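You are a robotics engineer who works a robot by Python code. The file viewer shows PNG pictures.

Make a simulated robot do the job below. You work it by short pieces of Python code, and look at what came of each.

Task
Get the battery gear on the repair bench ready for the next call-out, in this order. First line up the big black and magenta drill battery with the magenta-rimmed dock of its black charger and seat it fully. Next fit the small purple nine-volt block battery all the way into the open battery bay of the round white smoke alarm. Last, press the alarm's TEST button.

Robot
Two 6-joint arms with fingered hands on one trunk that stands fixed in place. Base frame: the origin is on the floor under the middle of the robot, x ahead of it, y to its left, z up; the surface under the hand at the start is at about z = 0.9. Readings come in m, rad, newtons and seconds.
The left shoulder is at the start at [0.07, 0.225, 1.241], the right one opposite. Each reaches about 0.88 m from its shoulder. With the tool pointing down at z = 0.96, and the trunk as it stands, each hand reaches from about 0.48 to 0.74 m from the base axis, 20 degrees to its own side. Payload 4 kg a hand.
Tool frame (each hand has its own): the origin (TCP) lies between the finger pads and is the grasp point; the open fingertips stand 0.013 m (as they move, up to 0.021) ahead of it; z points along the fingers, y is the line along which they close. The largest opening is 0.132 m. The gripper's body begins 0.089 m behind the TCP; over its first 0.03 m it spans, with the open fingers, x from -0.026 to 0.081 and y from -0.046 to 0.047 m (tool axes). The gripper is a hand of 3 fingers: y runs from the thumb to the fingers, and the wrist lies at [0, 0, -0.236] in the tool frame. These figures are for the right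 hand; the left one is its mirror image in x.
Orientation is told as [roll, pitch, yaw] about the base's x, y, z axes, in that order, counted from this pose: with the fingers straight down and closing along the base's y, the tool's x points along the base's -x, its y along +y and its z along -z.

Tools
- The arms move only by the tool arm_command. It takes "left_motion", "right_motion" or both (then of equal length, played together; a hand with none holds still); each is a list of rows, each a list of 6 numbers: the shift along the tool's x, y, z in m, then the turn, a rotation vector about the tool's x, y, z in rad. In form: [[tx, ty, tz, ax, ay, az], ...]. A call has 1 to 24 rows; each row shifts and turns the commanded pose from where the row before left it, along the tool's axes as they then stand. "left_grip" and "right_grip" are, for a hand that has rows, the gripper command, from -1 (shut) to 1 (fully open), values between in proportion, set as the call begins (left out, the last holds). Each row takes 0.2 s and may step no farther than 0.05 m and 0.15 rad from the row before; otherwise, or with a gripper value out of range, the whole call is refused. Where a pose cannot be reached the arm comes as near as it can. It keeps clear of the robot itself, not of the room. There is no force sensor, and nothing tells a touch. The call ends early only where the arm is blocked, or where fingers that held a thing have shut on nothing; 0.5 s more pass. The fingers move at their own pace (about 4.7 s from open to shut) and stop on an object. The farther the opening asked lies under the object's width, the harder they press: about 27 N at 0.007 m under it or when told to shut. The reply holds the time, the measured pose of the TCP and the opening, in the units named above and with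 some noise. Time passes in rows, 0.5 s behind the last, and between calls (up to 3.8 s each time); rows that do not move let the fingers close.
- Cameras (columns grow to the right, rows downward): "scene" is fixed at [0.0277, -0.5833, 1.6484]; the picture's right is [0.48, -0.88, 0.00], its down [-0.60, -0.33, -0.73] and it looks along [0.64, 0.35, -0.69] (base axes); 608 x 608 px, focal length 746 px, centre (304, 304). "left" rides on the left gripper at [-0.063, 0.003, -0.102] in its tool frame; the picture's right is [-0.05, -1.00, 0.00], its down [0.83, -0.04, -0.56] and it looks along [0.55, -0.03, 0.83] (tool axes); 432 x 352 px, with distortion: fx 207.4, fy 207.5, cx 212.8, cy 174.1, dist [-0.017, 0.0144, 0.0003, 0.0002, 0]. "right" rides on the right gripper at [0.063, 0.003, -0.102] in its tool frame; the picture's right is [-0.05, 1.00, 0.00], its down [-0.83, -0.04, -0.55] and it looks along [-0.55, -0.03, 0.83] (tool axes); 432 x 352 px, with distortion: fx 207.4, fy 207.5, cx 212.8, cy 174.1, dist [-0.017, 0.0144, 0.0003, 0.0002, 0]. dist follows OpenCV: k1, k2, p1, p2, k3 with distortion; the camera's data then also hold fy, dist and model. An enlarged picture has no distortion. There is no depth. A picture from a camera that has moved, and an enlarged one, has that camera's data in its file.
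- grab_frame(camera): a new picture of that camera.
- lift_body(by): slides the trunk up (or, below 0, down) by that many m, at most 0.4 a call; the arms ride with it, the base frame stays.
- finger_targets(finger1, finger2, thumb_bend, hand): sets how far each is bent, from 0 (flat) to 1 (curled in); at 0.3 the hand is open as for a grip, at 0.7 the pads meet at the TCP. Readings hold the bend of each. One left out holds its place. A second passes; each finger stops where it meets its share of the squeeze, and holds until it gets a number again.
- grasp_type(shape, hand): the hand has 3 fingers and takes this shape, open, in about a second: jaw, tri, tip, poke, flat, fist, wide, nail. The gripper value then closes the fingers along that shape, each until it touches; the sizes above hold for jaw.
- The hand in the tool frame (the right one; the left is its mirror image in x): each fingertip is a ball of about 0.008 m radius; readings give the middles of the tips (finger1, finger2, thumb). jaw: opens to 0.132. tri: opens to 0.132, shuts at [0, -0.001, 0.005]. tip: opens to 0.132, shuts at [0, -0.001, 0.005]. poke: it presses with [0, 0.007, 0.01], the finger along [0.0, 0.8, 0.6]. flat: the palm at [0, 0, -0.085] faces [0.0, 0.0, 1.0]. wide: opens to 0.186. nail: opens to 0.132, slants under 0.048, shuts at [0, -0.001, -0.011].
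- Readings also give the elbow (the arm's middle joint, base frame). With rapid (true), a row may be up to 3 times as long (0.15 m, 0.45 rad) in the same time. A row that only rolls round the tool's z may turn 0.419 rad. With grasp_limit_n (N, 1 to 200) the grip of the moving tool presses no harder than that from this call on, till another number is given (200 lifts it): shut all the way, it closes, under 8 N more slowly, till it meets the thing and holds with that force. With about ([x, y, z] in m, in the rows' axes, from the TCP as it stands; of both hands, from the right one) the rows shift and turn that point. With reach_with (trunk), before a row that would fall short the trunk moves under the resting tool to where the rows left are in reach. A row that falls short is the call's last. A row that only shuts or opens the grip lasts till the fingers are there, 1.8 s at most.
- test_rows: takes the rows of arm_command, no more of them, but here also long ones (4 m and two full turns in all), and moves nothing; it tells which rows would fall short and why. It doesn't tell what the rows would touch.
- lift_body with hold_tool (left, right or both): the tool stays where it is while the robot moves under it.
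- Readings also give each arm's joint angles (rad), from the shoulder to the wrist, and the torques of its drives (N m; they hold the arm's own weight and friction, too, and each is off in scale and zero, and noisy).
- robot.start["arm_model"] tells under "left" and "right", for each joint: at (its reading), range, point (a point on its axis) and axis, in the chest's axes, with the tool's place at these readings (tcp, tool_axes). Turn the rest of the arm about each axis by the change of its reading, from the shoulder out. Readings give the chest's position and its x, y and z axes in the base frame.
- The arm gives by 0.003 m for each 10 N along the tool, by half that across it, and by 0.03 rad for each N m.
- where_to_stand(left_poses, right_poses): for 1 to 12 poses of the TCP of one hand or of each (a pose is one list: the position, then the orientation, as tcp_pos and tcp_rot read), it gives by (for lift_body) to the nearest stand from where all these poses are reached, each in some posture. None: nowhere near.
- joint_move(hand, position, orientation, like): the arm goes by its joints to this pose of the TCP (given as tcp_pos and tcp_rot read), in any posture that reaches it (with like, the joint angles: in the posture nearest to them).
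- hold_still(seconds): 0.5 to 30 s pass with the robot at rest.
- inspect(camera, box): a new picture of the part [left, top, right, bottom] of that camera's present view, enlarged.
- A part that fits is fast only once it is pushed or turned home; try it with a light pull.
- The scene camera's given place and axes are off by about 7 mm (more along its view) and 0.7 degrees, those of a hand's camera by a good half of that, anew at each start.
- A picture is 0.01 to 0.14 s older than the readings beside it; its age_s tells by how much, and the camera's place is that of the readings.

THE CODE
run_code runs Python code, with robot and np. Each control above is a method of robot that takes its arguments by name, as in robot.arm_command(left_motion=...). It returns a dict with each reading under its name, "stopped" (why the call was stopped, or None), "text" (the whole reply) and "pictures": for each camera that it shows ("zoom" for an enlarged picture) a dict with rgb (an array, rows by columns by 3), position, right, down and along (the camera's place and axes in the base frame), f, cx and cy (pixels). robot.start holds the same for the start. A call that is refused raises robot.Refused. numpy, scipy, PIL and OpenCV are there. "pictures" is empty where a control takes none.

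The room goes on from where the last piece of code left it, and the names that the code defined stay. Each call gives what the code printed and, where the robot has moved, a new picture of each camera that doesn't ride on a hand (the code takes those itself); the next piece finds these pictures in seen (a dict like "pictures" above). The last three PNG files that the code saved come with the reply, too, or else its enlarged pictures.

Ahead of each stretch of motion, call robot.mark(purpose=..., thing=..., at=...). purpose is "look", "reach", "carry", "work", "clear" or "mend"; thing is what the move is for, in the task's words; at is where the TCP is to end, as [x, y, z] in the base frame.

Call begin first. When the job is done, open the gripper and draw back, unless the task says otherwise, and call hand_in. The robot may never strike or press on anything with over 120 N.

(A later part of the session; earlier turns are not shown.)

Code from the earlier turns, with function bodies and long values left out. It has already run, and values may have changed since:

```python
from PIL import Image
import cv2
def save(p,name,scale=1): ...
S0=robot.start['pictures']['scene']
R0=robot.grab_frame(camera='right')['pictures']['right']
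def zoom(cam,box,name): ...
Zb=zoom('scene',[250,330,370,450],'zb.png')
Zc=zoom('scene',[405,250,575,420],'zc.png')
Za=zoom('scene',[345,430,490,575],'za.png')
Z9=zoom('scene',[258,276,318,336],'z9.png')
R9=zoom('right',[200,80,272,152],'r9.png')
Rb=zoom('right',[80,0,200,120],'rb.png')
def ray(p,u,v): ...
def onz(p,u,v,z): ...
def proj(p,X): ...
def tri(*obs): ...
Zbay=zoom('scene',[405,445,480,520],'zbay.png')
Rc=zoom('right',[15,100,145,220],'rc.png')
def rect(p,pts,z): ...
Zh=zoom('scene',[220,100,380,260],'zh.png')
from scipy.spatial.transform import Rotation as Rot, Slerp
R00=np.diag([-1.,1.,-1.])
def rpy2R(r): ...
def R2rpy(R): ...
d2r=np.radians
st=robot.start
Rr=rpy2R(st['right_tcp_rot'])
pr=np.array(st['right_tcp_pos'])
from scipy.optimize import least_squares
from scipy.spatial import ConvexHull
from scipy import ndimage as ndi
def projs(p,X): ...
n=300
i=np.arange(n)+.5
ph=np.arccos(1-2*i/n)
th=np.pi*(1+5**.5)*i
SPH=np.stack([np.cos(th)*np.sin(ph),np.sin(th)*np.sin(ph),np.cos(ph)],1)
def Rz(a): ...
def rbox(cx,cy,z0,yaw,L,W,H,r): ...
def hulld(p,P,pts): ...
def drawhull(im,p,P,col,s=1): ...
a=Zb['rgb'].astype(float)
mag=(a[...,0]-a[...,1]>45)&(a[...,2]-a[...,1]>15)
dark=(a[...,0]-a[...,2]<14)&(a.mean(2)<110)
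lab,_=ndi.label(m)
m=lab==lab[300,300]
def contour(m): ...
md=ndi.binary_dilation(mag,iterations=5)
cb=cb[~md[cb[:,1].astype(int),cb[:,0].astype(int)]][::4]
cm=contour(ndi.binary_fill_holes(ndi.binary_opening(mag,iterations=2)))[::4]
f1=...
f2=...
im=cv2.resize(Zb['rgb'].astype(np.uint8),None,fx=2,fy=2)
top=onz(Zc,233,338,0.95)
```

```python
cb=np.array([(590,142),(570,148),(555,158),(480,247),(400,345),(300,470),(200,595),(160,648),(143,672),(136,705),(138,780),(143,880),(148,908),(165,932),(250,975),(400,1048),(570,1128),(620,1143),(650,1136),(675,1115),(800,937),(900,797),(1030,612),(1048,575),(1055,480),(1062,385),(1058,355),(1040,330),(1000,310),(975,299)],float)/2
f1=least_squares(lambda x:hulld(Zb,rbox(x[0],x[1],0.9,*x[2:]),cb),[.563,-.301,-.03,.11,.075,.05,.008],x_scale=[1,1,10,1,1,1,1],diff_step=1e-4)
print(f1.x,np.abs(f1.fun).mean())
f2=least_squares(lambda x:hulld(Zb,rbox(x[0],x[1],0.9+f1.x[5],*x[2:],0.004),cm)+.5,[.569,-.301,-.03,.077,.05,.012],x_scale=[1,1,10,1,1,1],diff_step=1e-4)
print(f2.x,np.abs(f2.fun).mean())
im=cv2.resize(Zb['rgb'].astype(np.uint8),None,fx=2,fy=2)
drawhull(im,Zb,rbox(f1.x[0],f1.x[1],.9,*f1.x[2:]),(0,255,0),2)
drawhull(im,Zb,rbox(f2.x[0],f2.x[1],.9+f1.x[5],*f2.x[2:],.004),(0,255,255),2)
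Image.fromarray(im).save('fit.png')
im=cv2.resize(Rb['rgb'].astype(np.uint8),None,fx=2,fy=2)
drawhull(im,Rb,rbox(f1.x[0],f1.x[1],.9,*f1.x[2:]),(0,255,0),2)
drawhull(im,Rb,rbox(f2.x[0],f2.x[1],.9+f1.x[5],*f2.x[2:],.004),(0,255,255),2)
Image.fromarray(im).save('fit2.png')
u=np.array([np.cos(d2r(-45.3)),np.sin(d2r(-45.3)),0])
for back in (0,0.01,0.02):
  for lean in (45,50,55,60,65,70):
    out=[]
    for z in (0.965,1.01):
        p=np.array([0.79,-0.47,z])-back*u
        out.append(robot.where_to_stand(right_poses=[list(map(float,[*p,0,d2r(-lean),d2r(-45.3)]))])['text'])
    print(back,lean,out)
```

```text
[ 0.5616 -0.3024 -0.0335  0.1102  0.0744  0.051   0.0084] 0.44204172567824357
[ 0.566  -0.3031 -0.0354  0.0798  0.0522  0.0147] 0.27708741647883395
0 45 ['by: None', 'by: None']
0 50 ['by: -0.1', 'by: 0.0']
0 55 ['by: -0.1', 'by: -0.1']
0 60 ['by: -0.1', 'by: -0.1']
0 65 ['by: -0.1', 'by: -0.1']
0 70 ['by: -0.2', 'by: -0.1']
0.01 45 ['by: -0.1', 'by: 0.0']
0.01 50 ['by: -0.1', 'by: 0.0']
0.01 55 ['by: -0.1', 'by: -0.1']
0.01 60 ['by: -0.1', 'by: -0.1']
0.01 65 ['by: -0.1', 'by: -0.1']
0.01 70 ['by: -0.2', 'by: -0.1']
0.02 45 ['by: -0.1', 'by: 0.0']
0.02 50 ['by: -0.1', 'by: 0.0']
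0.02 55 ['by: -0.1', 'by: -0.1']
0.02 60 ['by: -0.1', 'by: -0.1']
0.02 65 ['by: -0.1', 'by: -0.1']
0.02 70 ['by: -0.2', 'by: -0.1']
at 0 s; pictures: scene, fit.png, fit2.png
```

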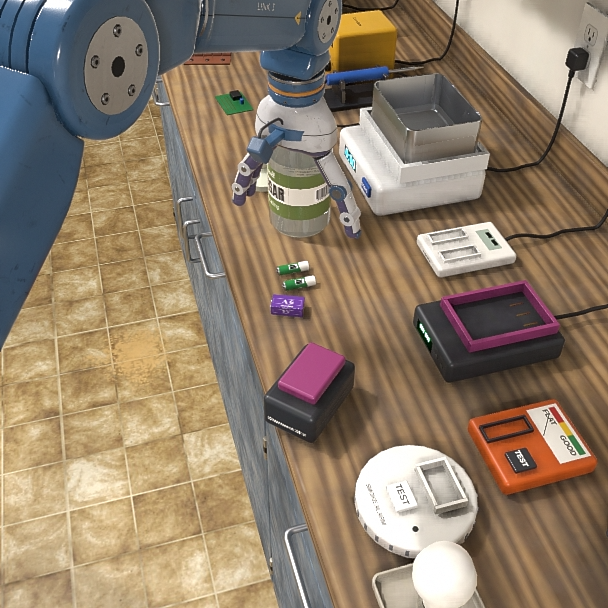

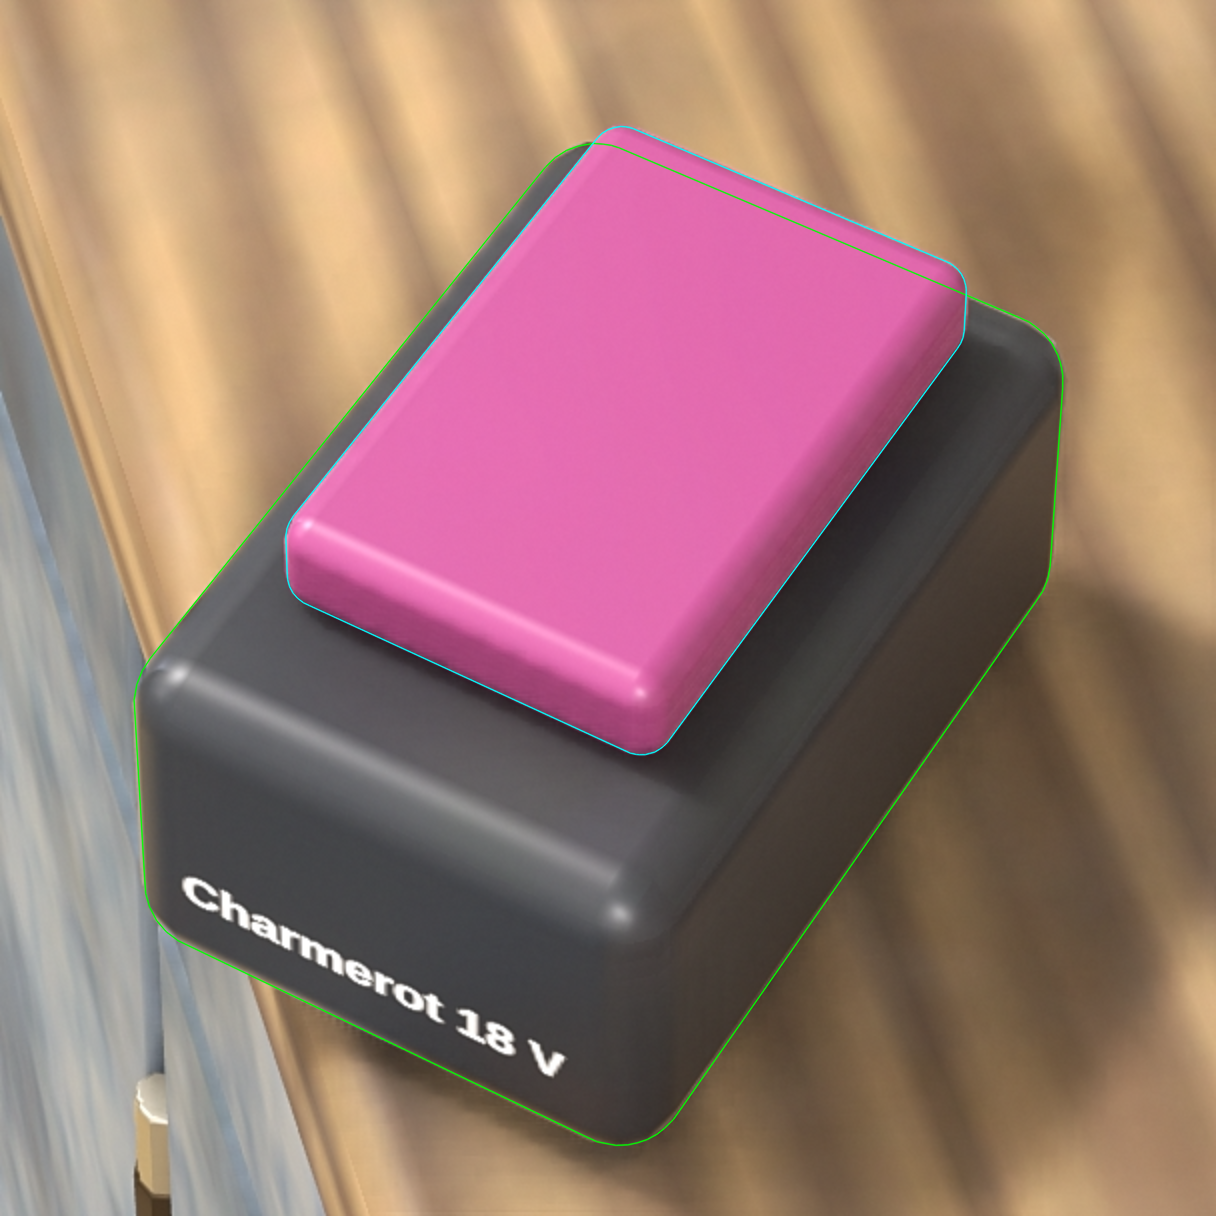

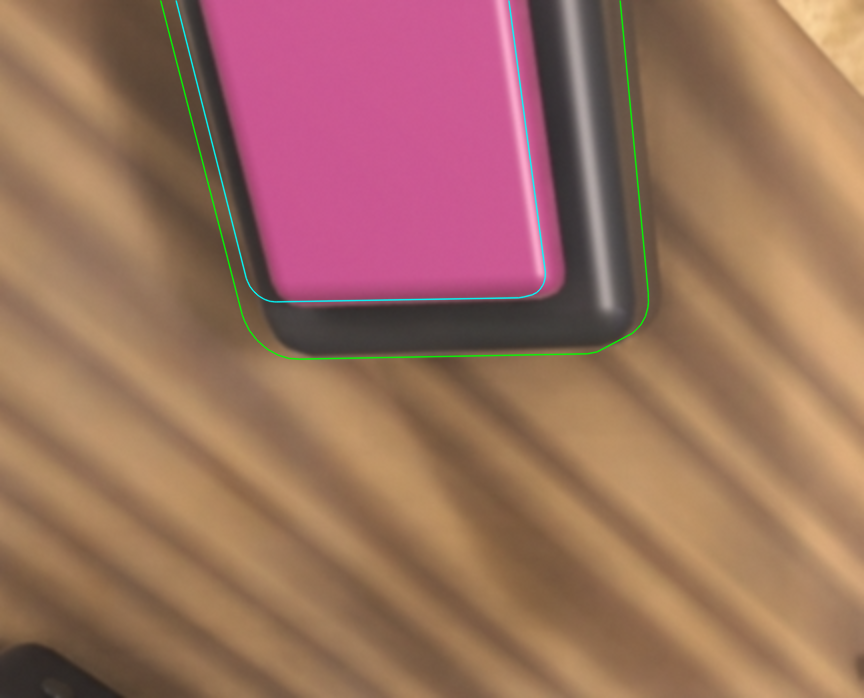

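```python
AM=st['arm_model']['right']
Q0=np.array(AM['at']);AX=np.array(AM['axis']);PT=np.array(AM['point']);RNG=np.array(AM['range'])
CH=np.array(st['chest position']);CR=np.array(st['chest axes']).T
def fk(q,dz=0):
    R=np.eye(3);t=np.zeros(3);pts=[]
    for i in range(7):
        pts.append(R@PT[i]+t)
        if i==2: continue
        Ri=Rot.from_rotvec(AX[i]/np.linalg.norm(AX[i])*(q[i]-Q0[i])).as_matrix()
        t=R@(PT[i]-Ri@PT[i])+t;R=R@Ri
    p=R@np.array(AM['tcp'])+t;Rt=R@np.array(AM['tool_axes'])
    return CR@p+CH+[0,0,dz],CR@Rt,np.array(pts)@CR.T+CH+[0,0,dz]
print(fk(Q0))
print(CR@np.array(AM['tool_axes']).T)
def pose(p,lean=0,yaw=0,roll=0): return (np.array(p,float),rpy2R([d2r(roll),d2r(-lean),d2r(yaw)]))
def rows_from(cur,poses):
    rows=[];p,R=cur
    for p2,R2 in poses:
        rows.append([*map(float,R.T@(p2-p)),*map(float,Rot.from_matrix(R.T@R2).as_rotvec())]);p,R=p2,R2
    return rows
CUR=(np.array(st['right_tcp_pos']),rpy2R(st['right_tcp_rot']))
ps=[pose([0.52,-0.299,1.0],50,-2),pose([0.554,-0.3,0.94],50,-2),pose([0.56,-0.3,1.02],50,-2),pose([0.784,-0.464,1.02],50,-45.3),pose([0.784,-0.464,0.97],50,-45.3)]
print(robot.test_rows(right_motion=rows_from(CUR,ps))['text'])
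for lean in (35,40,45,50):
    ps=[pose([0.784,-0.464,1.02],lean,-45.3),pose([0.784,-0.464,0.97],lean,-45.3)]
    print(lean,robot.test_rows(right_motion=rows_from(CUR,ps))['text'])
```

```text
(array([ 0.6376, -0.2253,  1.1249]), array([[-0.9984, -0.0002, -0.0576],
       [-0.0002,  1.    ,  0.0002],
       [ 0.0576,  0.0002, -0.9984]]), array([[ 0.0692, -0.1553,  1.2409],
       [ 0.0692, -0.2253,  1.2409],
       [ 0.1395, -0.2253,  1.3074],
       [ 0.3243, -0.2253,  1.4406],
       [ 0.43  , -0.2253,  1.4344],
       [ 0.633 , -0.2253,  1.3613],
       [ 0.6341, -0.2253,  1.3062]]))
[[-0.9998 -0.0002  0.019 ]
 [-0.0002  1.      0.0002]
 [-0.019   0.0002 -0.9998]]
right hand would fall short: row 1, 2, 3, 4 (row 1: the arm can't take that pose from this posture; short by 0.082 m and 0.384 rad; another posture of the arm reaches the last pose; with reach_with the robot looks for a place from which the rows are in reach)
right fingertips at the last pose, as now bent (base frame): [[0.834, -0.409, 0.959], [0.845, -0.42, 0.977], [0.733, -0.519, 0.968]]
35 every row is in reach
right fingertips at the last pose, as now bent (base frame): [[0.832, -0.407, 0.96], [0.846, -0.421, 0.974], [0.733, -0.518, 0.967]]
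40 every row is in reach
right fingertips at the last pose, as now bent (base frame): [[0.833, -0.408, 0.96], [0.846, -0.421, 0.975], [0.733, -0.518, 0.967]]
45 every row is in reach
right fingertips at the last pose, as now bent (base frame): [[0.833, -0.408, 0.959], [0.845, -0.42, 0.976], [0.733, -0.519, 0.967]]
50 every row is in reach
right fingertips at the last pose, as now bent (base frame): [[0.834, -0.409, 0.959], [0.845, -0.42, 0.977], [0.733, -0.519, 0.968]]
at 0 s; pictures: scene
```

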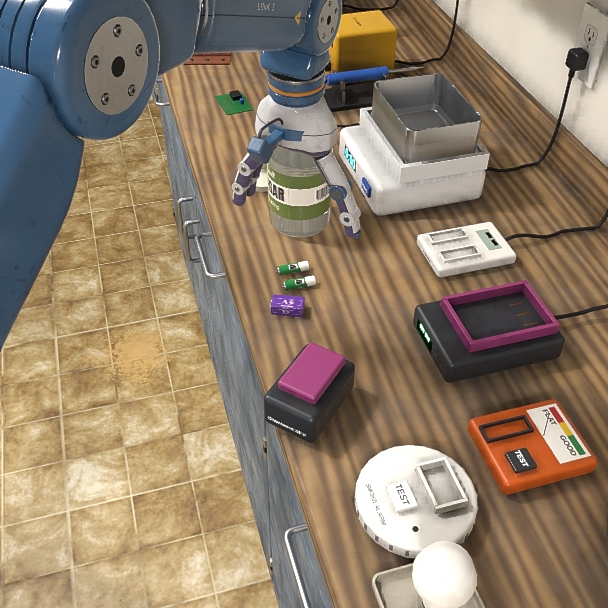

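```python
for lean in (10,15,20,25,30):
    ps=[pose([0.786,-0.466,1.01],lean,-45.3),pose([0.786,-0.466,0.965],lean,-45.3)]
    w=ps[1][0]-0.236*ps[1][1][:,2]
    print(lean,np.linalg.norm(w-[.07,-.225,1.241]),robot.test_rows(right_motion=rows_from(CUR,ps))['text'].split('\n')[0])
for lean in (30,35,38,40,42,45):
    ps=[pose([0.54,-0.299,1.0],lean,-2),pose([0.554,-0.3,0.94],lean,-2),pose([0.56,-0.3,1.02],lean,-2),pose([0.784,-0.464,1.02],lean,-45.3),pose([0.784,-0.464,0.96],lean,-45.3)]
    print(lean,robot.test_rows(right_motion=rows_from(CUR,ps))['text'].split('\n')[0])
for x in (0.70,0.71,0.72,0.73,0.74,0.76):
    print(x,robot.test_rows(right_motion=rows_from(CUR,[pose([x,-.225,1.005])]))['text'].split('\n')[0])
```

```text
10 0.720414660776323 right hand would fall short: row 1, 2 (row 1: the arm is stretched; short by 0.147 m and 0.401 rad; no clear posture reaches the last pose from here; with reach_with the robot looks for a place from which the rows are in reach)
15 0.7030820105970429 right hand would fall short: row 1, 2 (row 1: the arm is stretched; short by 0.121 m and 0.349 rad; no clear posture reaches the last pose from here; with reach_with the robot looks for a place from which the rows are in reach)
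20 0.6864666896637743 right hand would fall short: row 1, 2 (row 1: the arm is stretched; short by 0.095 m and 0.279 rad; no clear posture reaches the last pose from here; it does with the tool turned by [-0.017, -0.506, 0.122] rad about the base axes; with reach_with the robot looks for a place from which the rows are in reach)
25 0.6707530117117105 right hand would fall short: row 1, 2 (row 1: the arm is stretched; short by 0.061 m and 0.192 rad; no clear posture reaches the last pose from here; it does with the tool turned by [-0.035, -0.506, 0.157] rad about the base axes; with reach_with the robot looks for a place from which the rows are in reach)
30 0.6561294722995498 right hand would fall short: row 1, 2 (row 1: the arm is stretched; short by 0.022 m and 0.07 rad; no clear posture reaches the last pose from here; it does with the tool turned by [-0.035, -0.489, 0.192] rad about the base axes; with reach_with the robot looks for a place from which the rows are in reach)
30 right hand would fall short: row 4, 5 (row 4: the arm is stretched; short by 0.005 m and 0.017 rad; no clear posture reaches the last pose from here; it does with the tool turned by [-0.035, -0.489, 0.192] rad about the base axes; with reach_with the robot looks for a place from which the rows are in reach)
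35 right hand would fall short: row 1, 2 (row 1: the arm can't take that pose from this posture; short by 0.042 m and 0.14 rad; another posture of the arm reaches the last pose; with reach_with the robot looks for a place from which the rows are in reach)
38 right hand would fall short: row 1, 2 (row 1: the arm can't take that pose from this posture; short by 0.043 m and 0.175 rad; another posture of the arm reaches the last pose; with reach_with the robot looks for a place from which the rows are in reach)
40 right hand would fall short: row 1, 2, 3 (row 1: the arm can't take that pose from this posture; short by 0.055 m and 0.209 rad; another posture of the arm reaches the last pose; with reach_with the robot looks for a place from which the rows are in reach)
42 right hand would fall short: row 1, 2, 3 (row 1: the arm can't take that pose from this posture; short by 0.057 m and 0.227 rad; another posture of the arm reaches the last pose; with reach_with the robot looks for a place from which the rows are in reach)
45 right hand would fall short: row 1, 2, 3 (row 1: the arm can't take that pose from this posture; short by 0.065 m and 0.279 rad; another posture of the arm reaches the last pose; with reach_with the robot looks for a place from which the rows are in reach)
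0.7 every row is in reach
0.71 every row is in reach
0.72 right hand would fall short: row 1 (row 1: the arm is stretched; short by 0.008 m and 0.0 rad; no clear posture reaches the last pose from here; it does with the tool turned by [0.0, -0.262, 0.0] rad about the base axes; with reach_with the robot looks for a place from which the rows are in reach)
0.73 right hand would fall short: row 1 (row 1: the arm is stretched; short by 0.027 m and 0.0 rad; no clear posture reaches the last pose from here; it does with the tool turned by [0.0, -0.262, 0.0] rad about the base axes; with reach_with the robot looks for a place from which the rows are in reach)
0.74 right hand would fall short: row 1 (row 1: the arm is stretched; short by 0.043 m and 0.0 rad; no clear posture reaches the last pose from here; it does with the tool turned by [0.367, -0.367, 0.0] rad about the base axes; with reach_with the robot looks for a place from which the rows are in reach)
0.76 right hand would fall short: row 1 (row 1: the arm is stretched; short by 0.069 m and 0.0 rad; no clear posture reaches the last pose from here; it does with the tool turned by [0.0, -0.524, 0.0] rad about the base axes; with reach_with the robot looks for a place from which the rows are in reach)
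at 0 s; pictures: scene
```

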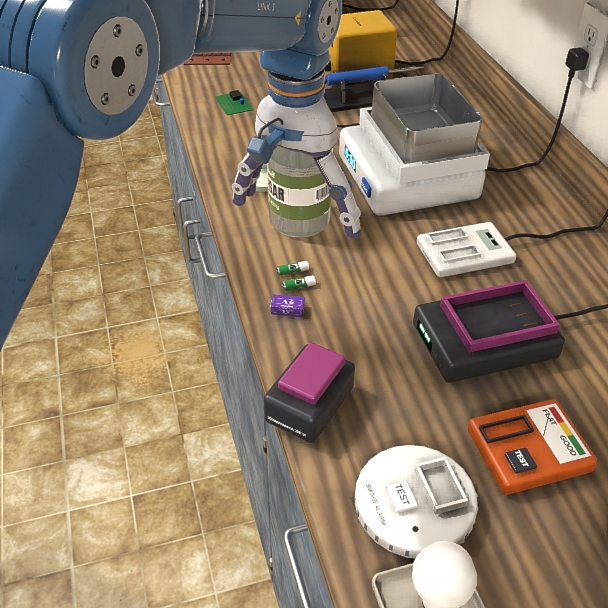

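```python
TA=np.array(AM['tool_axes']).T
def fk(q,dz=0):
    R=np.eye(3);t=np.zeros(3);pts=[]
    for i in range(7):
        pts.append(R@PT[i]+t)
        if i==2: continue
        Ri=Rot.from_rotvec(AX[i]/np.linalg.norm(AX[i])*(q[i]-Q0[i])).as_matrix()
        t=R@(PT[i]-Ri@PT[i])+t;R=R@Ri
    p=R@np.array(AM['tcp'])+t;Rt=R@TA
    return CR@p+CH+[0,0,dz],CR@Rt,np.array(pts)@CR.T+CH+[0,0,dz]
IDX=[0,1,3,4,5,6]
def ik(P,q,dz=0):
    def f(x):
        qq=q.copy();qq[IDX]=x;p,R,_=fk(qq,dz)
        return np.r_[p-P[0],0.2*Rot.from_matrix(R@P[1].T).as_rotvec()]
    s=least_squares(f,q[IDX]);qq=q.copy();qq[IDX]=s.x
    return qq,np.linalg.norm(s.fun)
def lerp(A,B,s): return (A[0]+(B[0]-A[0])*s,A[1]@Rot.from_rotvec(s*Rot.from_matrix(A[1].T@B[1]).as_rotvec()).as_matrix())
def trace(cur,ps,q,dz=0,n=12,every=4):
    for B in ps:
        for k in range(1,n+1):
            q,e=ik(lerp(cur,B,k/n),q,dz)
            if k%every==0: print('  ',k,np.round(q,2),round(e,4),'LIM' if ((q<RNG[:,0]-1e-6)|(q>RNG[:,1]+1e-6)).any() else '')
        cur=B
    return q
for dz in (0,-0.1):
  for lean in (42,):
    print(dz,lean)
    ps=[pose([0.54,-0.299,1.0],lean,-2),pose([0.554,-0.3,0.94],lean,-2),pose([0.56,-0.3,1.02],lean,-2),pose([0.784,-0.464,1.02],lean,-45.3),pose([0.784,-0.464,0.96],lean,-45.3)]
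    trace((CUR[0]+[0,0,dz],CUR[1]),ps,Q0.copy(),dz,every=2)
```

```text
0 42
   2 [ 2.37  0.03  0.    1.28 -0.02 -0.96 -1.57] 0.0 
   4 [ 2.47  0.06  0.    1.56 -0.07 -0.67 -1.55] 0.0 
   6 [ 2.54  0.12  0.    1.78 -0.21 -0.39 -1.47] 0.0 
   8 [ 2.57  0.21  0.    1.98 -0.87 -0.15 -0.86] 0.0 
   10 [ 2.57  0.33  0.    2.14 -2.53 -0.24  0.69] 0.0 
   12 [ 2.53  0.5   0.    2.26 -2.88 -0.52  0.88] 0.0 LIM
   2 [ 2.49  0.48  0.    2.25 -2.93 -0.53  0.94] 0.0 LIM
   4 [ 2.45  0.47  0.    2.23 -2.97 -0.54  0.99] 0.0 LIM
   6 [ 2.42  0.45  0.    2.21 -3.01 -0.55  1.03] 0.0 LIM
   8 [ 2.38  0.44  0.    2.19 -3.04 -0.57  1.08] 0.0 LIM
   10 [ 2.34  0.42  0.    2.17 -3.07 -0.58  1.12] 0.0 LIM
   12 [ 2.3   0.41  0.    2.15 -3.1  -0.59  1.15] 0.0 LIM
   2 [ 2.35  0.42  0.    2.17 -3.07 -0.56  1.11] 0.0 LIM
   4 [ 2.39  0.43  0.    2.18 -3.03 -0.54  1.07] 0.0 LIM
   6 [ 2.44  0.44  0.    2.19 -2.98 -0.51  1.02] 0.0 LIM
   8 [ 2.48  0.44  0.    2.19 -2.93 -0.48  0.97] 0.0 LIM
   10 [ 2.52  0.45  0.    2.2  -2.88 -0.45  0.92] 0.0 LIM
   12 [ 2.57  0.45  0.    2.2  -2.81 -0.43  0.86] 0.0 
   2 [ 2.5   0.39  0.    2.05 -2.65 -0.38  0.84] 0.0 
   4 [ 2.42  0.34  0.    1.88 -2.39 -0.33  0.71] 0.0 
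   6 [ 2.33  0.3   0.    1.69 -2.01 -0.31  0.46] 0.0 
   8 [ 2.22  0.27  0.    1.46 -1.55 -0.34  0.11] 0.0 
   10 [ 2.08  0.24  0.    1.17 -1.13 -0.43 -0.21] 0.0 
   12 [ 1.87  0.22  0.    0.74 -0.8  -0.62 -0.47] 0.0 
   2 [ 1.85  0.22  0.    0.73 -0.8  -0.61 -0.46] 0.0 
   4 [ 1.83  0.22  0.    0.72 -0.8  -0.6  -0.45] 0.0 
   6 [ 1.8   0.22  0.    0.71 -0.81 -0.59 -0.44] 0.0 
   8 [ 1.78  0.22  0.    0.69 -0.81 -0.58 -0.43] 0.0 
   10 [ 1.75  0.22  0.    0.67 -0.81 -0.58 -0.42] 0.0 
   12 [ 1.73  0.21  0.    0.65 -0.81 -0.57 -0.42] 0.0 
-0.1 42
   2 [ 2.39  0.03  0.    1.27 -0.02 -1.   -1.57] 0.0 
   4 [ 2.52  0.06  0.    1.53 -0.07 -0.75 -1.56] 0.0 
   6 [ 2.63  0.12  0.    1.75 -0.17 -0.52 -1.5 ] 0.0 
   8 [ 2.72  0.2   0.    1.95 -0.47 -0.3  -1.26] 0.0 
   10 [ 2.8   0.32  0.    2.13 -1.42 -0.2  -0.4 ] 0.0 
   12 [ 2.86  0.51  0.    2.28 -2.23 -0.36  0.26] 0.0 
   2 [ 2.82  0.51  0.    2.27 -2.31 -0.36  0.35] 0.0 
   4 [ 2.79  0.5   0.    2.27 -2.4  -0.37  0.43] 0.0 
   6 [ 2.75  0.5   0.    2.26 -2.48 -0.38  0.51] 0.0 
   8 [ 2.71  0.49  0.    2.25 -2.55 -0.39  0.58] 0.0 
   10 [ 2.68  0.48  0.    2.24 -2.62 -0.4   0.66] 0.0 
   12 [ 2.64  0.48  0.    2.23 -2.69 -0.41  0.72] 0.0 
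   2 [ 2.68  0.47  0.    2.23 -2.61 -0.38  0.65] 0.0 
   4 [ 2.72  0.47  0.    2.23 -2.51 -0.36  0.56] 0.0 
   6 [ 2.76  0.47  0.    2.22 -2.41 -0.33  0.46] 0.0 
   8 [ 2.79  0.46  0.    2.22 -2.29 -0.31  0.36] 0.0 
   10 [ 2.83  0.45  0.    2.21 -2.16 -0.29  0.24] 0.0 
   12 [ 2.86  0.45  0.    2.2  -2.02 -0.28  0.1 ] 0.0 
   2 [ 2.76  0.39  0.    2.05 -1.85 -0.28  0.05] 0.0 
   4 [ 2.66  0.34  0.    1.88 -1.61 -0.3  -0.07] 0.0 
   6 [ 2.55  0.3   0.    1.69 -1.36 -0.35 -0.22] 0.0 
   8 [ 2.42  0.27  0.    1.46 -1.12 -0.43 -0.36] 0.0 
   10 [ 2.26  0.24  0.    1.17 -0.91 -0.56 -0.48] 0.0 
   12 [ 2.03  0.22  0.    0.73 -0.7  -0.76 -0.62] 0.0 
   2 [ 2.02  0.22  0.    0.74 -0.72 -0.74 -0.6 ] 0.0 
   4 [ 2.01  0.22  0.    0.75 -0.73 -0.72 -0.58] 0.0 
   6 [ 1.99  0.22  0.    0.75 -0.74 -0.71 -0.57] 0.0 
   8 [ 1.98  0.22  0.    0.76 -0.75 -0.69 -0.55] 0.0 
   10 [ 1.96  0.22  0.    0.76 -0.76 -0.68 -0.53] 0.0 
   12 [ 1.95  0.22  0.    0.76 -0.77 -0.66 -0.52] 0.0
at 0 s; pictures: none, as the robot has not moved
```

```python
LOG=[]
def show(r):
    print('t',r['time'],'stopped',r['stopped'],'pos',r['right_tcp_pos'],'rot',np.degrees(r['right_tcp_rot']).round(1),'open',r['right_opening'])
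    print(' q',r['right_joint angles'],'tau',r['right_joint torques'],'chest',r['chest position'])
    print(' tips',r['right_fingertips'],r['right_bend'])
    LOG.append(r)
robot.mark(purpose='reach',thing='drill battery',at=[0.554,-0.300,0.943])
r=robot.lift_body(by=-0.09);show(r);print(r['text'])
CUR=(np.array(r['right_tcp_pos']),rpy2R(r['right_tcp_rot']))
lean=40
ps=[pose([0.545,-0.299,1.0],lean,-2),pose([0.554,-0.3,0.94],lean,-2),pose([0.575,-0.305,1.0],lean,-2),pose([0.784,-0.464,1.02],lean,-45.3),pose([0.784,-0.464,0.96],lean,-45.3)]
print(robot.test_rows(right_motion=rows_from(CUR,ps))['text'])
```

```text
t 1.7 stopped None pos [0.6603, -0.2247, 1.0232] rot [0.  0.1 0. ] open 0.1317
 q [2.32, 0.0, 0.0, 1.089, 0.0, -1.213, -1.571] tau [20.39, -0.58, 1.4, -4.11, 0.13, -0.19, 0.05] chest [0.0222, -0.0005, 1.1519]
 tips [[0.0124, 0.0737, 0.0057], [-0.0121, 0.0737, 0.0046], [-0.0003, -0.0751, 0.004]] [0.3, 0.3, 0.3]
time: 1.7
left_tcp_pos: [0.6591, 0.2247, 1.0222]
left_tcp_rot: [0.003, -0.003, 0.002]
left_opening: 0.1321
left_shape: jaw
left_bend: [0.3, 0.3, 0.3]
left_fingertips: [[-0.0116, 0.0743, 0.0055], [0.0122, 0.074, 0.0048], [0.0006, -0.0754, 0.0037]]
left_joint angles: [2.325, 0.0, 0.0, 1.096, -0.002, -1.208, 1.573]
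left_joint torques: [21.32, 0.14, 0.83, -6.75, -0.03, 0.12, -0.06]
left_elbow: [0.3262, 0.2284, 1.347]
right_tcp_pos: [0.6603, -0.2247, 1.0232]
right_tcp_rot: [0.0, 0.001, 0.0]
right_opening: 0.1317
right_shape: jaw
right_bend: [0.3, 0.3, 0.3]
right_fingertips: [[0.0124, 0.0737, 0.0057], [-0.0121, 0.0737, 0.0046], [-0.0003, -0.0751, 0.004]]
right_joint angles: [2.32, 0.0, 0.0, 1.089, 0.0, -1.213, -1.571]
right_joint torques: [20.39, -0.58, 1.4, -4.11, 0.13, -0.19, 0.05]
right_elbow: [0.3252, -0.2247, 1.3507]
trunk travel left (down, up): [-0.684, 0.156]
chest position: [0.0222, -0.0005, 1.1519]
chest axes: [[0.9998, 0.0, -0.0186], [0.0, 1.0, 0.0], [0.0186, 0.0, 0.9998]]
every row is in reach
right fingertips at the last pose, as now bent (base frame): [[0.831, -0.408, 0.949], [0.844, -0.421, 0.965], [0.731, -0.519, 0.957]]
at 2 s; pictures: scene
```

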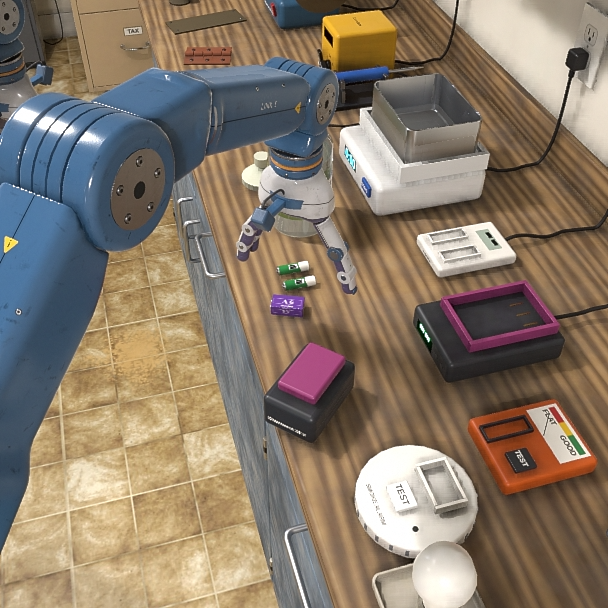

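```python
def zoom(cam,box,name=None,scale=1):
    r=robot.inspect(camera=cam,box=[int(b) for b in box])
    p=r['pictures']['zoom']
    if name: save(p,name,scale)
    return p
g=robot.grab_frame(camera='right');print(g.keys());R1=g['pictures']['right'];save(R1,'r.png',2)
for k in range(3):
    g=robot.grab_frame(camera='right');print(g.get('time'),g.get('right_tcp_pos'),g['pictures']['right']['position'],g['pictures']['right']['along'])
def zoomat(cam,base,X,half,name=None,scale=1):
    c=proj(base,X);H,W=base['rgb'].shape[:2];hy=half*H/W
    x0=np.clip(c[0]-half,0,W-2*half);y0=np.clip(c[1]-hy,0,H-2*hy)
    return zoom(cam,[x0,y0,x0+2*half,y0+2*hy],name,scale)
R1_9=zoomat('right',R1,[0.705,-0.185,0.915],55,'r19.png',2)
Zh1=zoom('scene',[225,170,365,310],'zh1.png',2)
```

```text
dict_keys(['stopped', 'text', 'taken', 'pictures'])
None None [ 0.5964 -0.2227  1.1257] [ 0.5531 -0.0291 -0.8326]
None None [ 0.5964 -0.2227  1.1257] [ 0.5531 -0.0291 -0.8326]
None None [ 0.5964 -0.2227  1.1257] [ 0.5531 -0.0291 -0.8326]
at 2 s; pictures: r.png, r19.png, zh1.png
```

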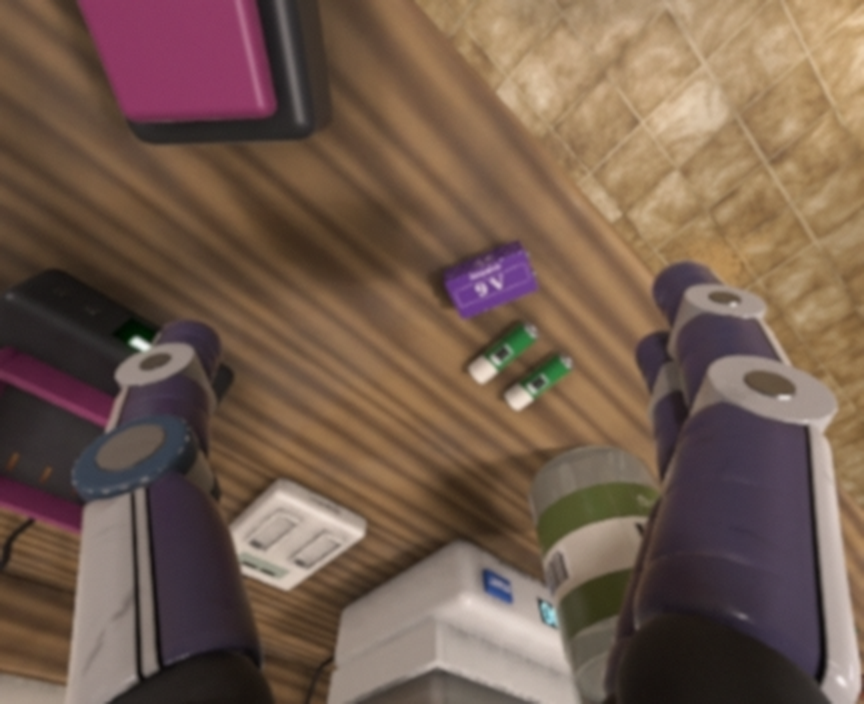

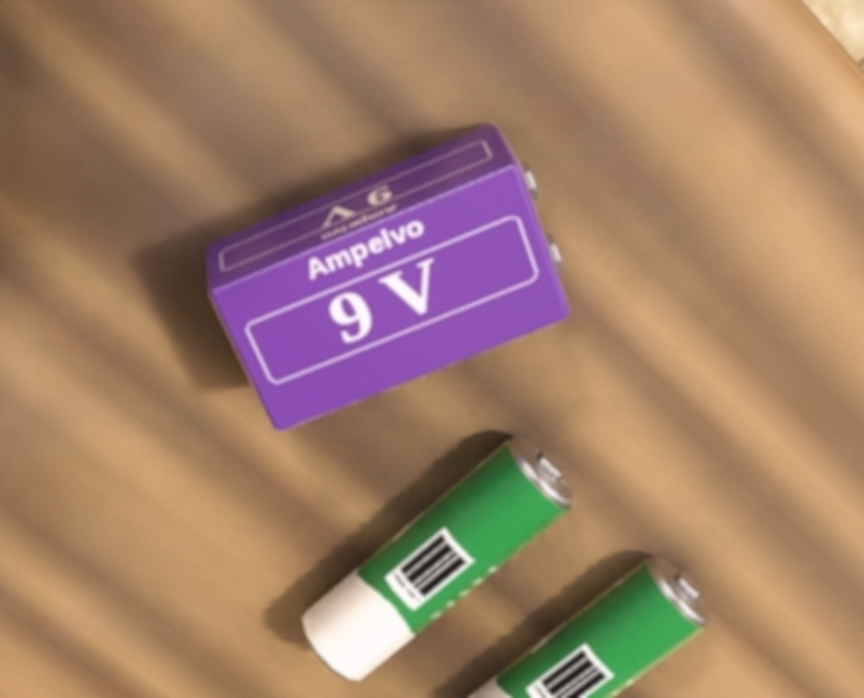

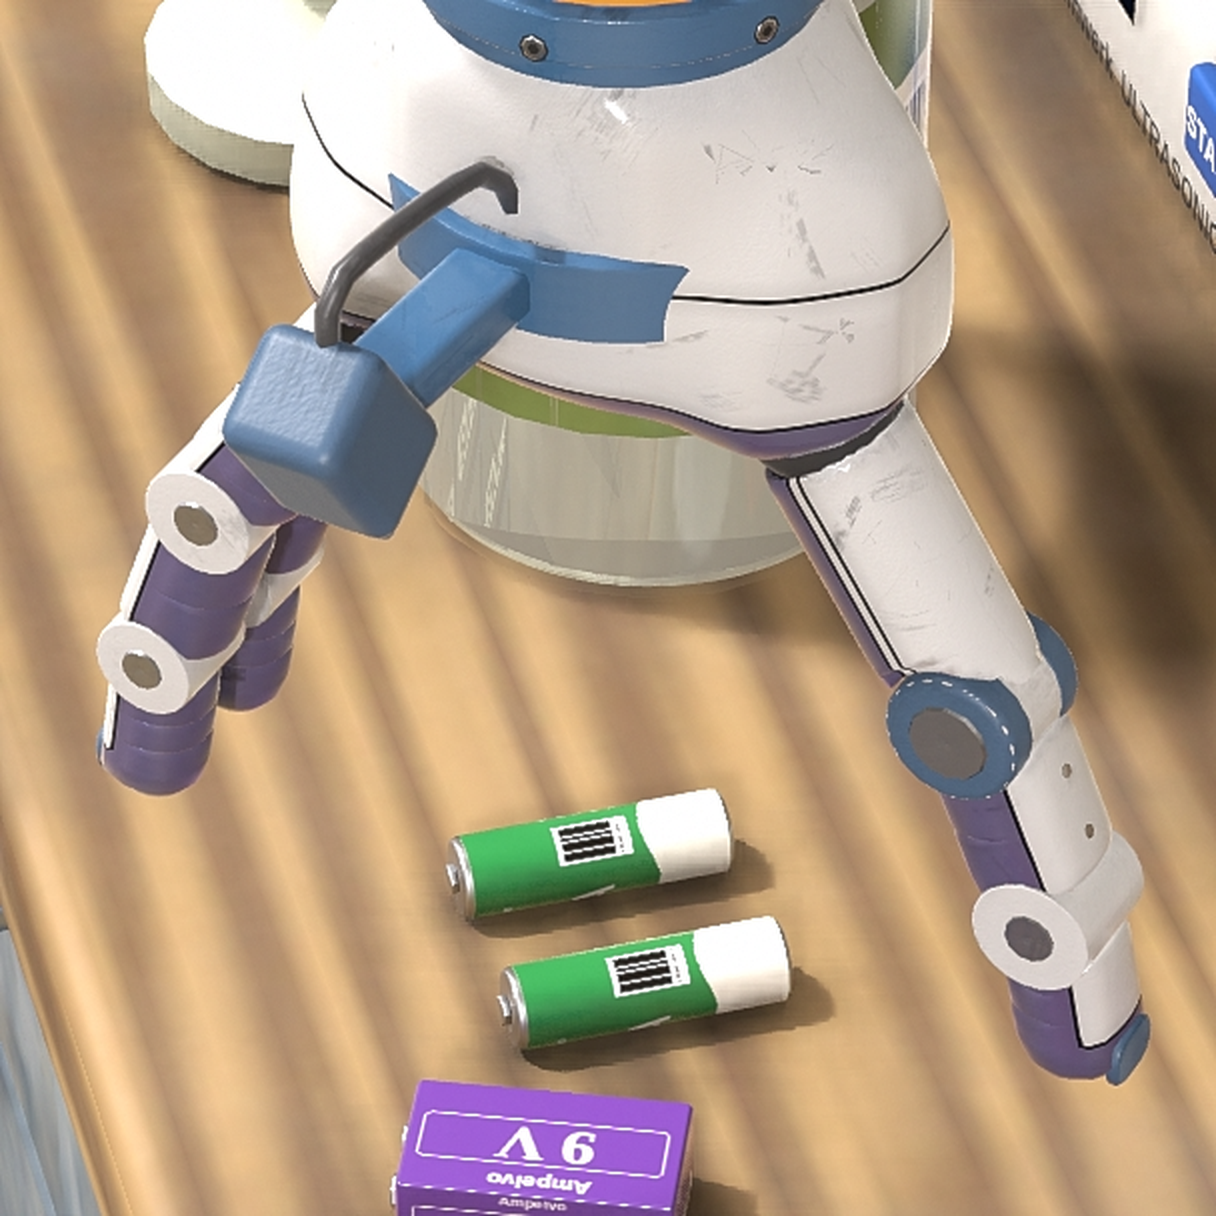

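```python
R1_f=zoom('right',[295,115,405,205],'f.png',2)
R1_t=zoom('right',[25,145,135,235],'t.png',2)
R1_b=zoom('right',[45,0,175,105],'b.png',2)
r1=r
```

```text
at 2 s; pictures: f.png, t.png, b.png
```

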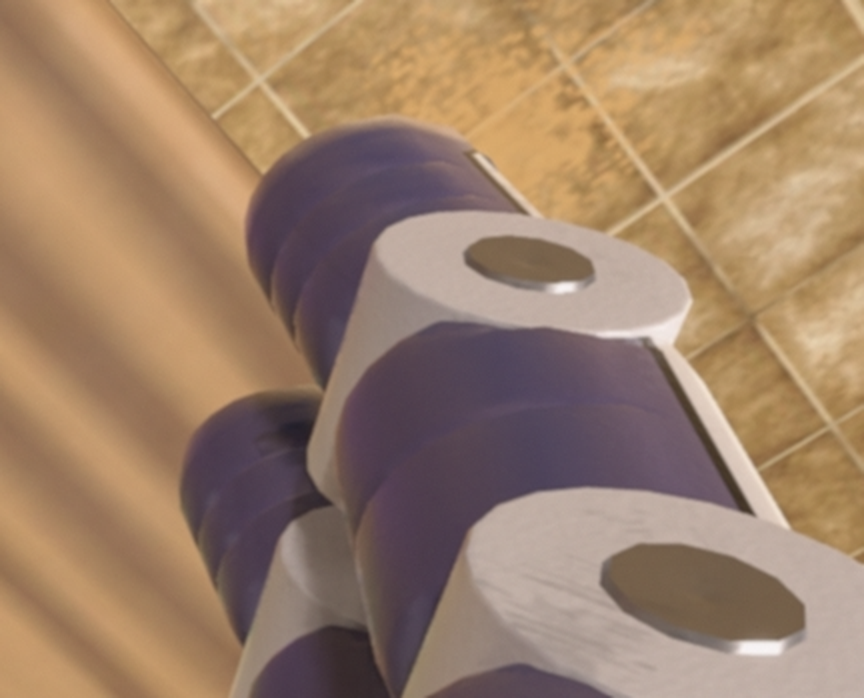

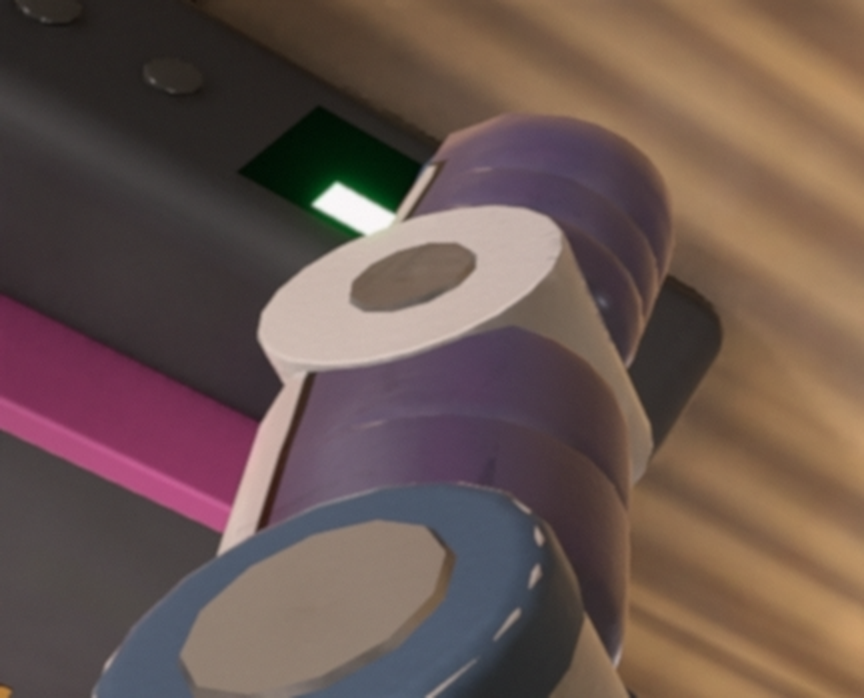

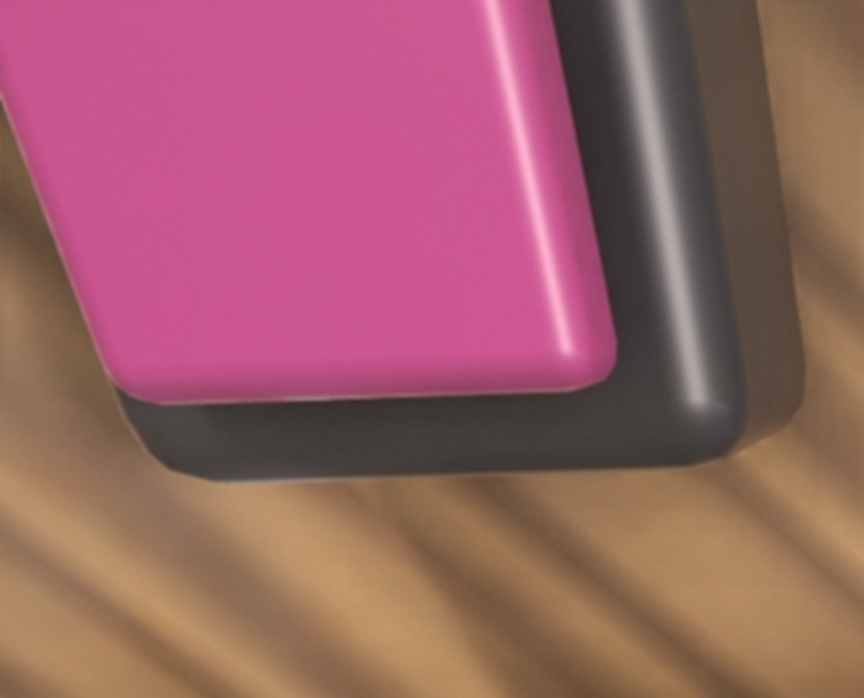

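```python
class BA:
    def __init__(s): s.P={};s.F=[]
    def par(s,name,x0,sig=None,scale=1e-3):
        if name not in s.P: s.P[name]=dict(x=np.array(x0,float),x0=np.array(x0,float),sig=None if sig is None else np.ones(len(x0))*sig)
    def val(s): return {k:v['x'] for k,v in s.P.items()}
    def solve(s,verbose=True):
        ks=list(s.P);ix=np.cumsum([0]+[len(s.P[k]['x']) for k in ks])
        def un(x): return {k:x[ix[i]:ix[i+1]] for i,k in enumerate(ks)}
        def f(x):
            V=un(x)
            return np.concatenate([np.ravel(fn(V)) for _,fn in s.F]+[(V[k]-s.P[k]['x0'])/s.P[k]['sig'] for k in ks if s.P[k]['sig'] is not None])
        def J(x):
            f0=f(x);return np.stack([(f(x+1e-6*e)-f0)/1e-6 for e in np.eye(len(x))],1)
        r=least_squares(f,np.concatenate([s.P[k]['x'] for k in ks]),J,loss='soft_l1',f_scale=2,x_scale='jac',max_nfev=25)
        V=un(r.x);sd=un(np.sqrt(np.diag(np.linalg.pinv(r.jac.T@r.jac))))
        for k in ks: s.P[k]['x']=V[k].copy();s.P[k]['sd']=sd[k]
        if verbose:
            print('cost',r.cost,'n',len(r.fun),len(r.x))
            print('big:',[(n,round(float(np.abs(fn(V)).max()),1)) for n,fn in s.F if np.abs(fn(V)).max()>2])
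        return V
    def pr(s,*ks):
        for k in ks: print(k,s.P[k]['x'],'+-',s.P[k]['sd'])
def corr(p,*ds):
    q={k:v for k,v in p.items()}
    A=np.stack([p['right'],p['down'],p['along']],1);o=np.array(p['position'],float)
    for d in ds:
        o=o+A@d[:3];A=A@Rot.from_rotvec(d[3:]).as_matrix()
    q['position']=o;q['right'],q['down'],q['along']=A.T
    return q
def cam(V,p,view):
    if view=='S': return corr(p,V['scene'])
    if view is None: return corr(p,V['mount'])
    return corr(p,V['v%s'%view],V['mount'])
B=BA()
B.par('scene',np.zeros(6),np.array([.005,.005,.01,.01,.01,.01]))
B.par('mount',np.zeros(6),np.array([.003,.003,.004,.006,.006,.006]))
def addview(v):
    if v!='S': B.par('v%s'%v,np.zeros(6),np.array([.0006]*3+[.002]*3))
def addpt(name,obs,sig=1.0):
    for p,v,u in obs: addview(v)
    if name not in B.P: B.par(name,tri(*[(p,*u) for p,v,u in obs])[0])
    for p,v,u in obs:
        B.F.append((f'{name}@{v}',lambda V,p=p,v=v,u=u:(projs(cam(V,p,v),V[name])-u)/sig))
h=lambda x,y:np.array([x/2,y/2])
addpt('n0',[(Z9,'S',(157,186)),(R9,0,(308,184)),(R1_9,1,h(570,317))],1.5)
addpt('n1',[(Z9,'S',(473,214)),(R9,0,(173,243)),(R1_9,1,h(279,430))],1.5)
addpt('n2',[(Z9,'S',(449,337)),(R9,0,(141,174)),(R1_9,1,h(210,292))],1.5)
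addpt('n3',[(Z9,'S',(130,307)),(R9,0,(282,111)),(R1_9,1,h(517,164))],1.5)
addpt('d0',[(Zc,'S',(233,338)),(Rc,0,(127,127))],1.5)
addpt('d1',[(Zc,'S',(552,267)),(Rc,0,(54,281))],1.5)
addpt('c0',[(Zc,'S',(448.5,265)),(Rc,0,(130,260))],1)
addpt('k0',[(Zc,'S',(130,414)),(Rc,0,(202,54)),(R1_t,1,h(50,8))],1.2)
addpt('k1',[(Zc,'S',(111,382)),(Rc,0,(236,76)),(R1_t,1,h(173,77))],1.2)
addpt('k2',[(Zc,'S',(99,334)),(Rc,0,(256,103)),(R1_t,1,h(240,172))],1.2)
# nominal camera in tool frame
CN=dict(position=np.array([0.063,0.003,-0.102]),right=np.array([-0.0498,0.9988,0.]),down=np.array([-0.8315,-0.0414,-0.5541]),along=np.array([-0.5534,-0.0276,0.8325]))
def toolcam(p): q=dict(p);q.update(CN);return q
def toolpose(V,p,view):
    c=corr(p,V['v%s'%view]) if view is not None else p
    A=np.stack([c['right'],c['down'],c['along']],1);N=np.stack([CN['right'],CN['down'],CN['along']],1)
    R=A@np.linalg.inv(N);return c['position']-R@CN['position'],R
def addread(view,p,r):
    addview(view)
    def f(V):
        t,R=toolpose(V,p,view)
        return np.r_[(t-r['right_tcp_pos'])/.0006,Rot.from_matrix(R@rpy2R(r['right_tcp_rot']).T).as_rotvec()/.002]
    B.F.append((f'read{view}',f))
addread(0,R0,st);addread(1,R1,r1)
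VP={0:R0,1:R1}
def W(V,view,X):
    t,R=toolpose(V,VP[view],view);return np.asarray(X)@R.T+t
def addhand(name,x0,hobs,sobs):
    B.par(name,x0)
    for p,u in hobs: B.F.append((name+'@h',lambda V,p=p,u=u:(projs(cam(V,toolcam(p),None),V[name])-u)/1.0))
    for p,v,u in sobs: B.F.append((name+'@s%s'%v,lambda V,p=p,u=u,v=v:(projs(cam(V,p,'S'),W(V,v,V[name]))-u)/1.0))
addhand('hf1',[.023,.07,-.017],[(R1_f,h(530,260))],[(Zh,0,(65.5,339.5)),(Zh1,1,h(139,668))])
addhand('hf2',[.023,.065,-.04],[(R1_f,h(705,592))],[(Zh,0,(90.5,265)),(Zh1,1,h(194,524))])
addhand('ht1',[.011,-.07,-.017],[(R1_t,h(412,274))],[(Zh,0,(480,455)),(Zh1,1,h(1029,939))])
addhand('ht2',[.016,-.06,-.04],[(R1_t,h(313,610))],[(Zh,0,(441,358)),(Zh1,1,h(946,744))])
B.par('tips',np.ravel(st['right_fingertips']),.0005);B.par('rt',[.008,.008,.009],.001)
def sphd(c,X,rad,pts):
    out=[]
    for u in pts:
        o,d=ray(c,*u);w=X-o;out.append(np.linalg.norm(w-(w@d)*d)-rad)
    return np.array(out)/.0004
for i,p,pts in [(0,R1_f,[h(247,230),h(262,178),h(310,136),h(390,117),h(440,127)]),(1,R1_f,[h(181,485),h(195,435),h(240,399),h(290,389)]),(2,R1_t,[h(673,230),h(655,175),h(600,127),h(530,113),h(470,124)])]:
    B.F.append((f'tip{i}h',lambda V,i=i,p=p,pts=pts:sphd(cam(V,toolcam(p),None),V['tips'][3*i:3*i+3],V['rt'][i],pts)))
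for i,pts in [(0,[h(106,768),h(128,788),h(160,795),h(192,784),h(211,752)]),(1,[h(240,711),h(272,702),h(289,674)]),(2,[h(1016,1030),h(1036,1064),h(1075,1079),h(1100,1077)])]:
    B.F.append((f'tip{i}s',lambda V,i=i,pts=pts:sphd(cam(V,Zh1,'S'),W(V,1,V['tips'][3*i:3*i+3]),V['rt'][i],pts)))
B.par('zb',[.9],.01);B.par('bat',f1.x);B.par('mag',[0.0044,0,.08,.052,.0145,.004],np.array([.005,.0003,.003,.003,.003,.001]))
def batP(V): x=V['bat'];return rbox(x[0],x[1],V['zb'][0],*x[2:])
def magP(V):
    x=V['bat'];m=V['mag'];c=Rz(x[2])@[m[0],m[1],0]
    return rbox(x[0]+c[0],x[1]+c[1],V['zb'][0]+x[5]-.001,x[2],*m[2:])
def addsil(name,fn,p,v,pts,sig=1.): addview(v);B.F.append((name,lambda V:hulld(cam(V,p,v),fn(V),np.array(pts,float))/sig))
addsil('batS',batP,Zb,'S',cb);addsil('magS',magP,Zb,'S',cm[::10])
addsil('bat1',batP,R1_b,1,[h(757,10),h(785,210),h(804,370),h(790,420),h(740,450),h(660,466),h(400,475),h(230,481),h(160,461),h(125,410)])
addsil('mag1',magP,R1_b,1,[h(551,10),h(585,190),h(615,345),h(602,381),h(500,392),h(200,402),h(125,392),h(100,350),h(50,220),h(5,105)])
V=B.solve();B.pr('scene','mount','v0','v1','zb','bat','mag','n0','n1','n2','n3','d0','d1','c0','rt','tips')
```

```text
cost 30.29139584962743 n 230 92
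big: [('bat1', 2.4)]
scene [ 0.0024  0.0016  0.0027 -0.0021 -0.0067 -0.0099] +- [0.0031 0.0028 0.004  0.003  0.0032 0.0036]
mount [-0.0003 -0.003  -0.0032 -0.0008 -0.0051  0.002 ] +- [0.0007 0.0006 0.0007 0.0034 0.0037 0.0035]
v0 [-0.0011 -0.0004  0.0002  0.0004 -0.0005 -0.    ] +- [0.0004 0.0004 0.0004 0.0012 0.0012 0.0012]
v1 [ 0.0009  0.0003  0.0001  0.0005  0.0009 -0.0004] +- [0.0004 0.0004 0.0004 0.0012 0.0012 0.0012]
zb [0.8999] +- [0.0011]
bat [ 0.5567 -0.3019 -0.0237  0.1093  0.0737  0.0508  0.0081] +- [0.0009 0.0009 0.0043 0.0006 0.0004 0.0005 0.0004]
mag [ 0.0053 -0.0001  0.0793  0.0516  0.0147  0.004 ] +- [0.0002 0.0001 0.0005 0.0004 0.0004 0.0004]
n0 [ 0.6954 -0.1662  0.9177] +- [0.0012 0.0009 0.0015]
n1 [ 0.7124 -0.2078  0.9173] +- [0.0012 0.0008 0.0014]
n2 [ 0.6895 -0.2169  0.9168] +- [0.001  0.0008 0.0013]
n3 [ 0.6732 -0.175   0.9165] +- [0.001  0.0008 0.0014]
d0 [ 0.7025 -0.4541  0.9558] +- [0.0014 0.0013 0.0014]
d1 [ 0.7938 -0.5434  0.955 ] +- [0.0018 0.0017 0.0016]
c0 [ 0.7922 -0.5084  0.9403] +- [0.0017 0.0015 0.0015]
rt [0.008  0.0084 0.0094] +- [0.0003 0.0005 0.0004]
tips [ 0.0119  0.0738  0.0054 -0.0117  0.0739  0.0049 -0.0004 -0.0754  0.004 ] +- [0.0005 0.0004 0.0005 0.0005 0.0004 0.0005 0.0005 0.0005 0.0005]
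at 2 s; pictures: none, as the robot has not moved
```

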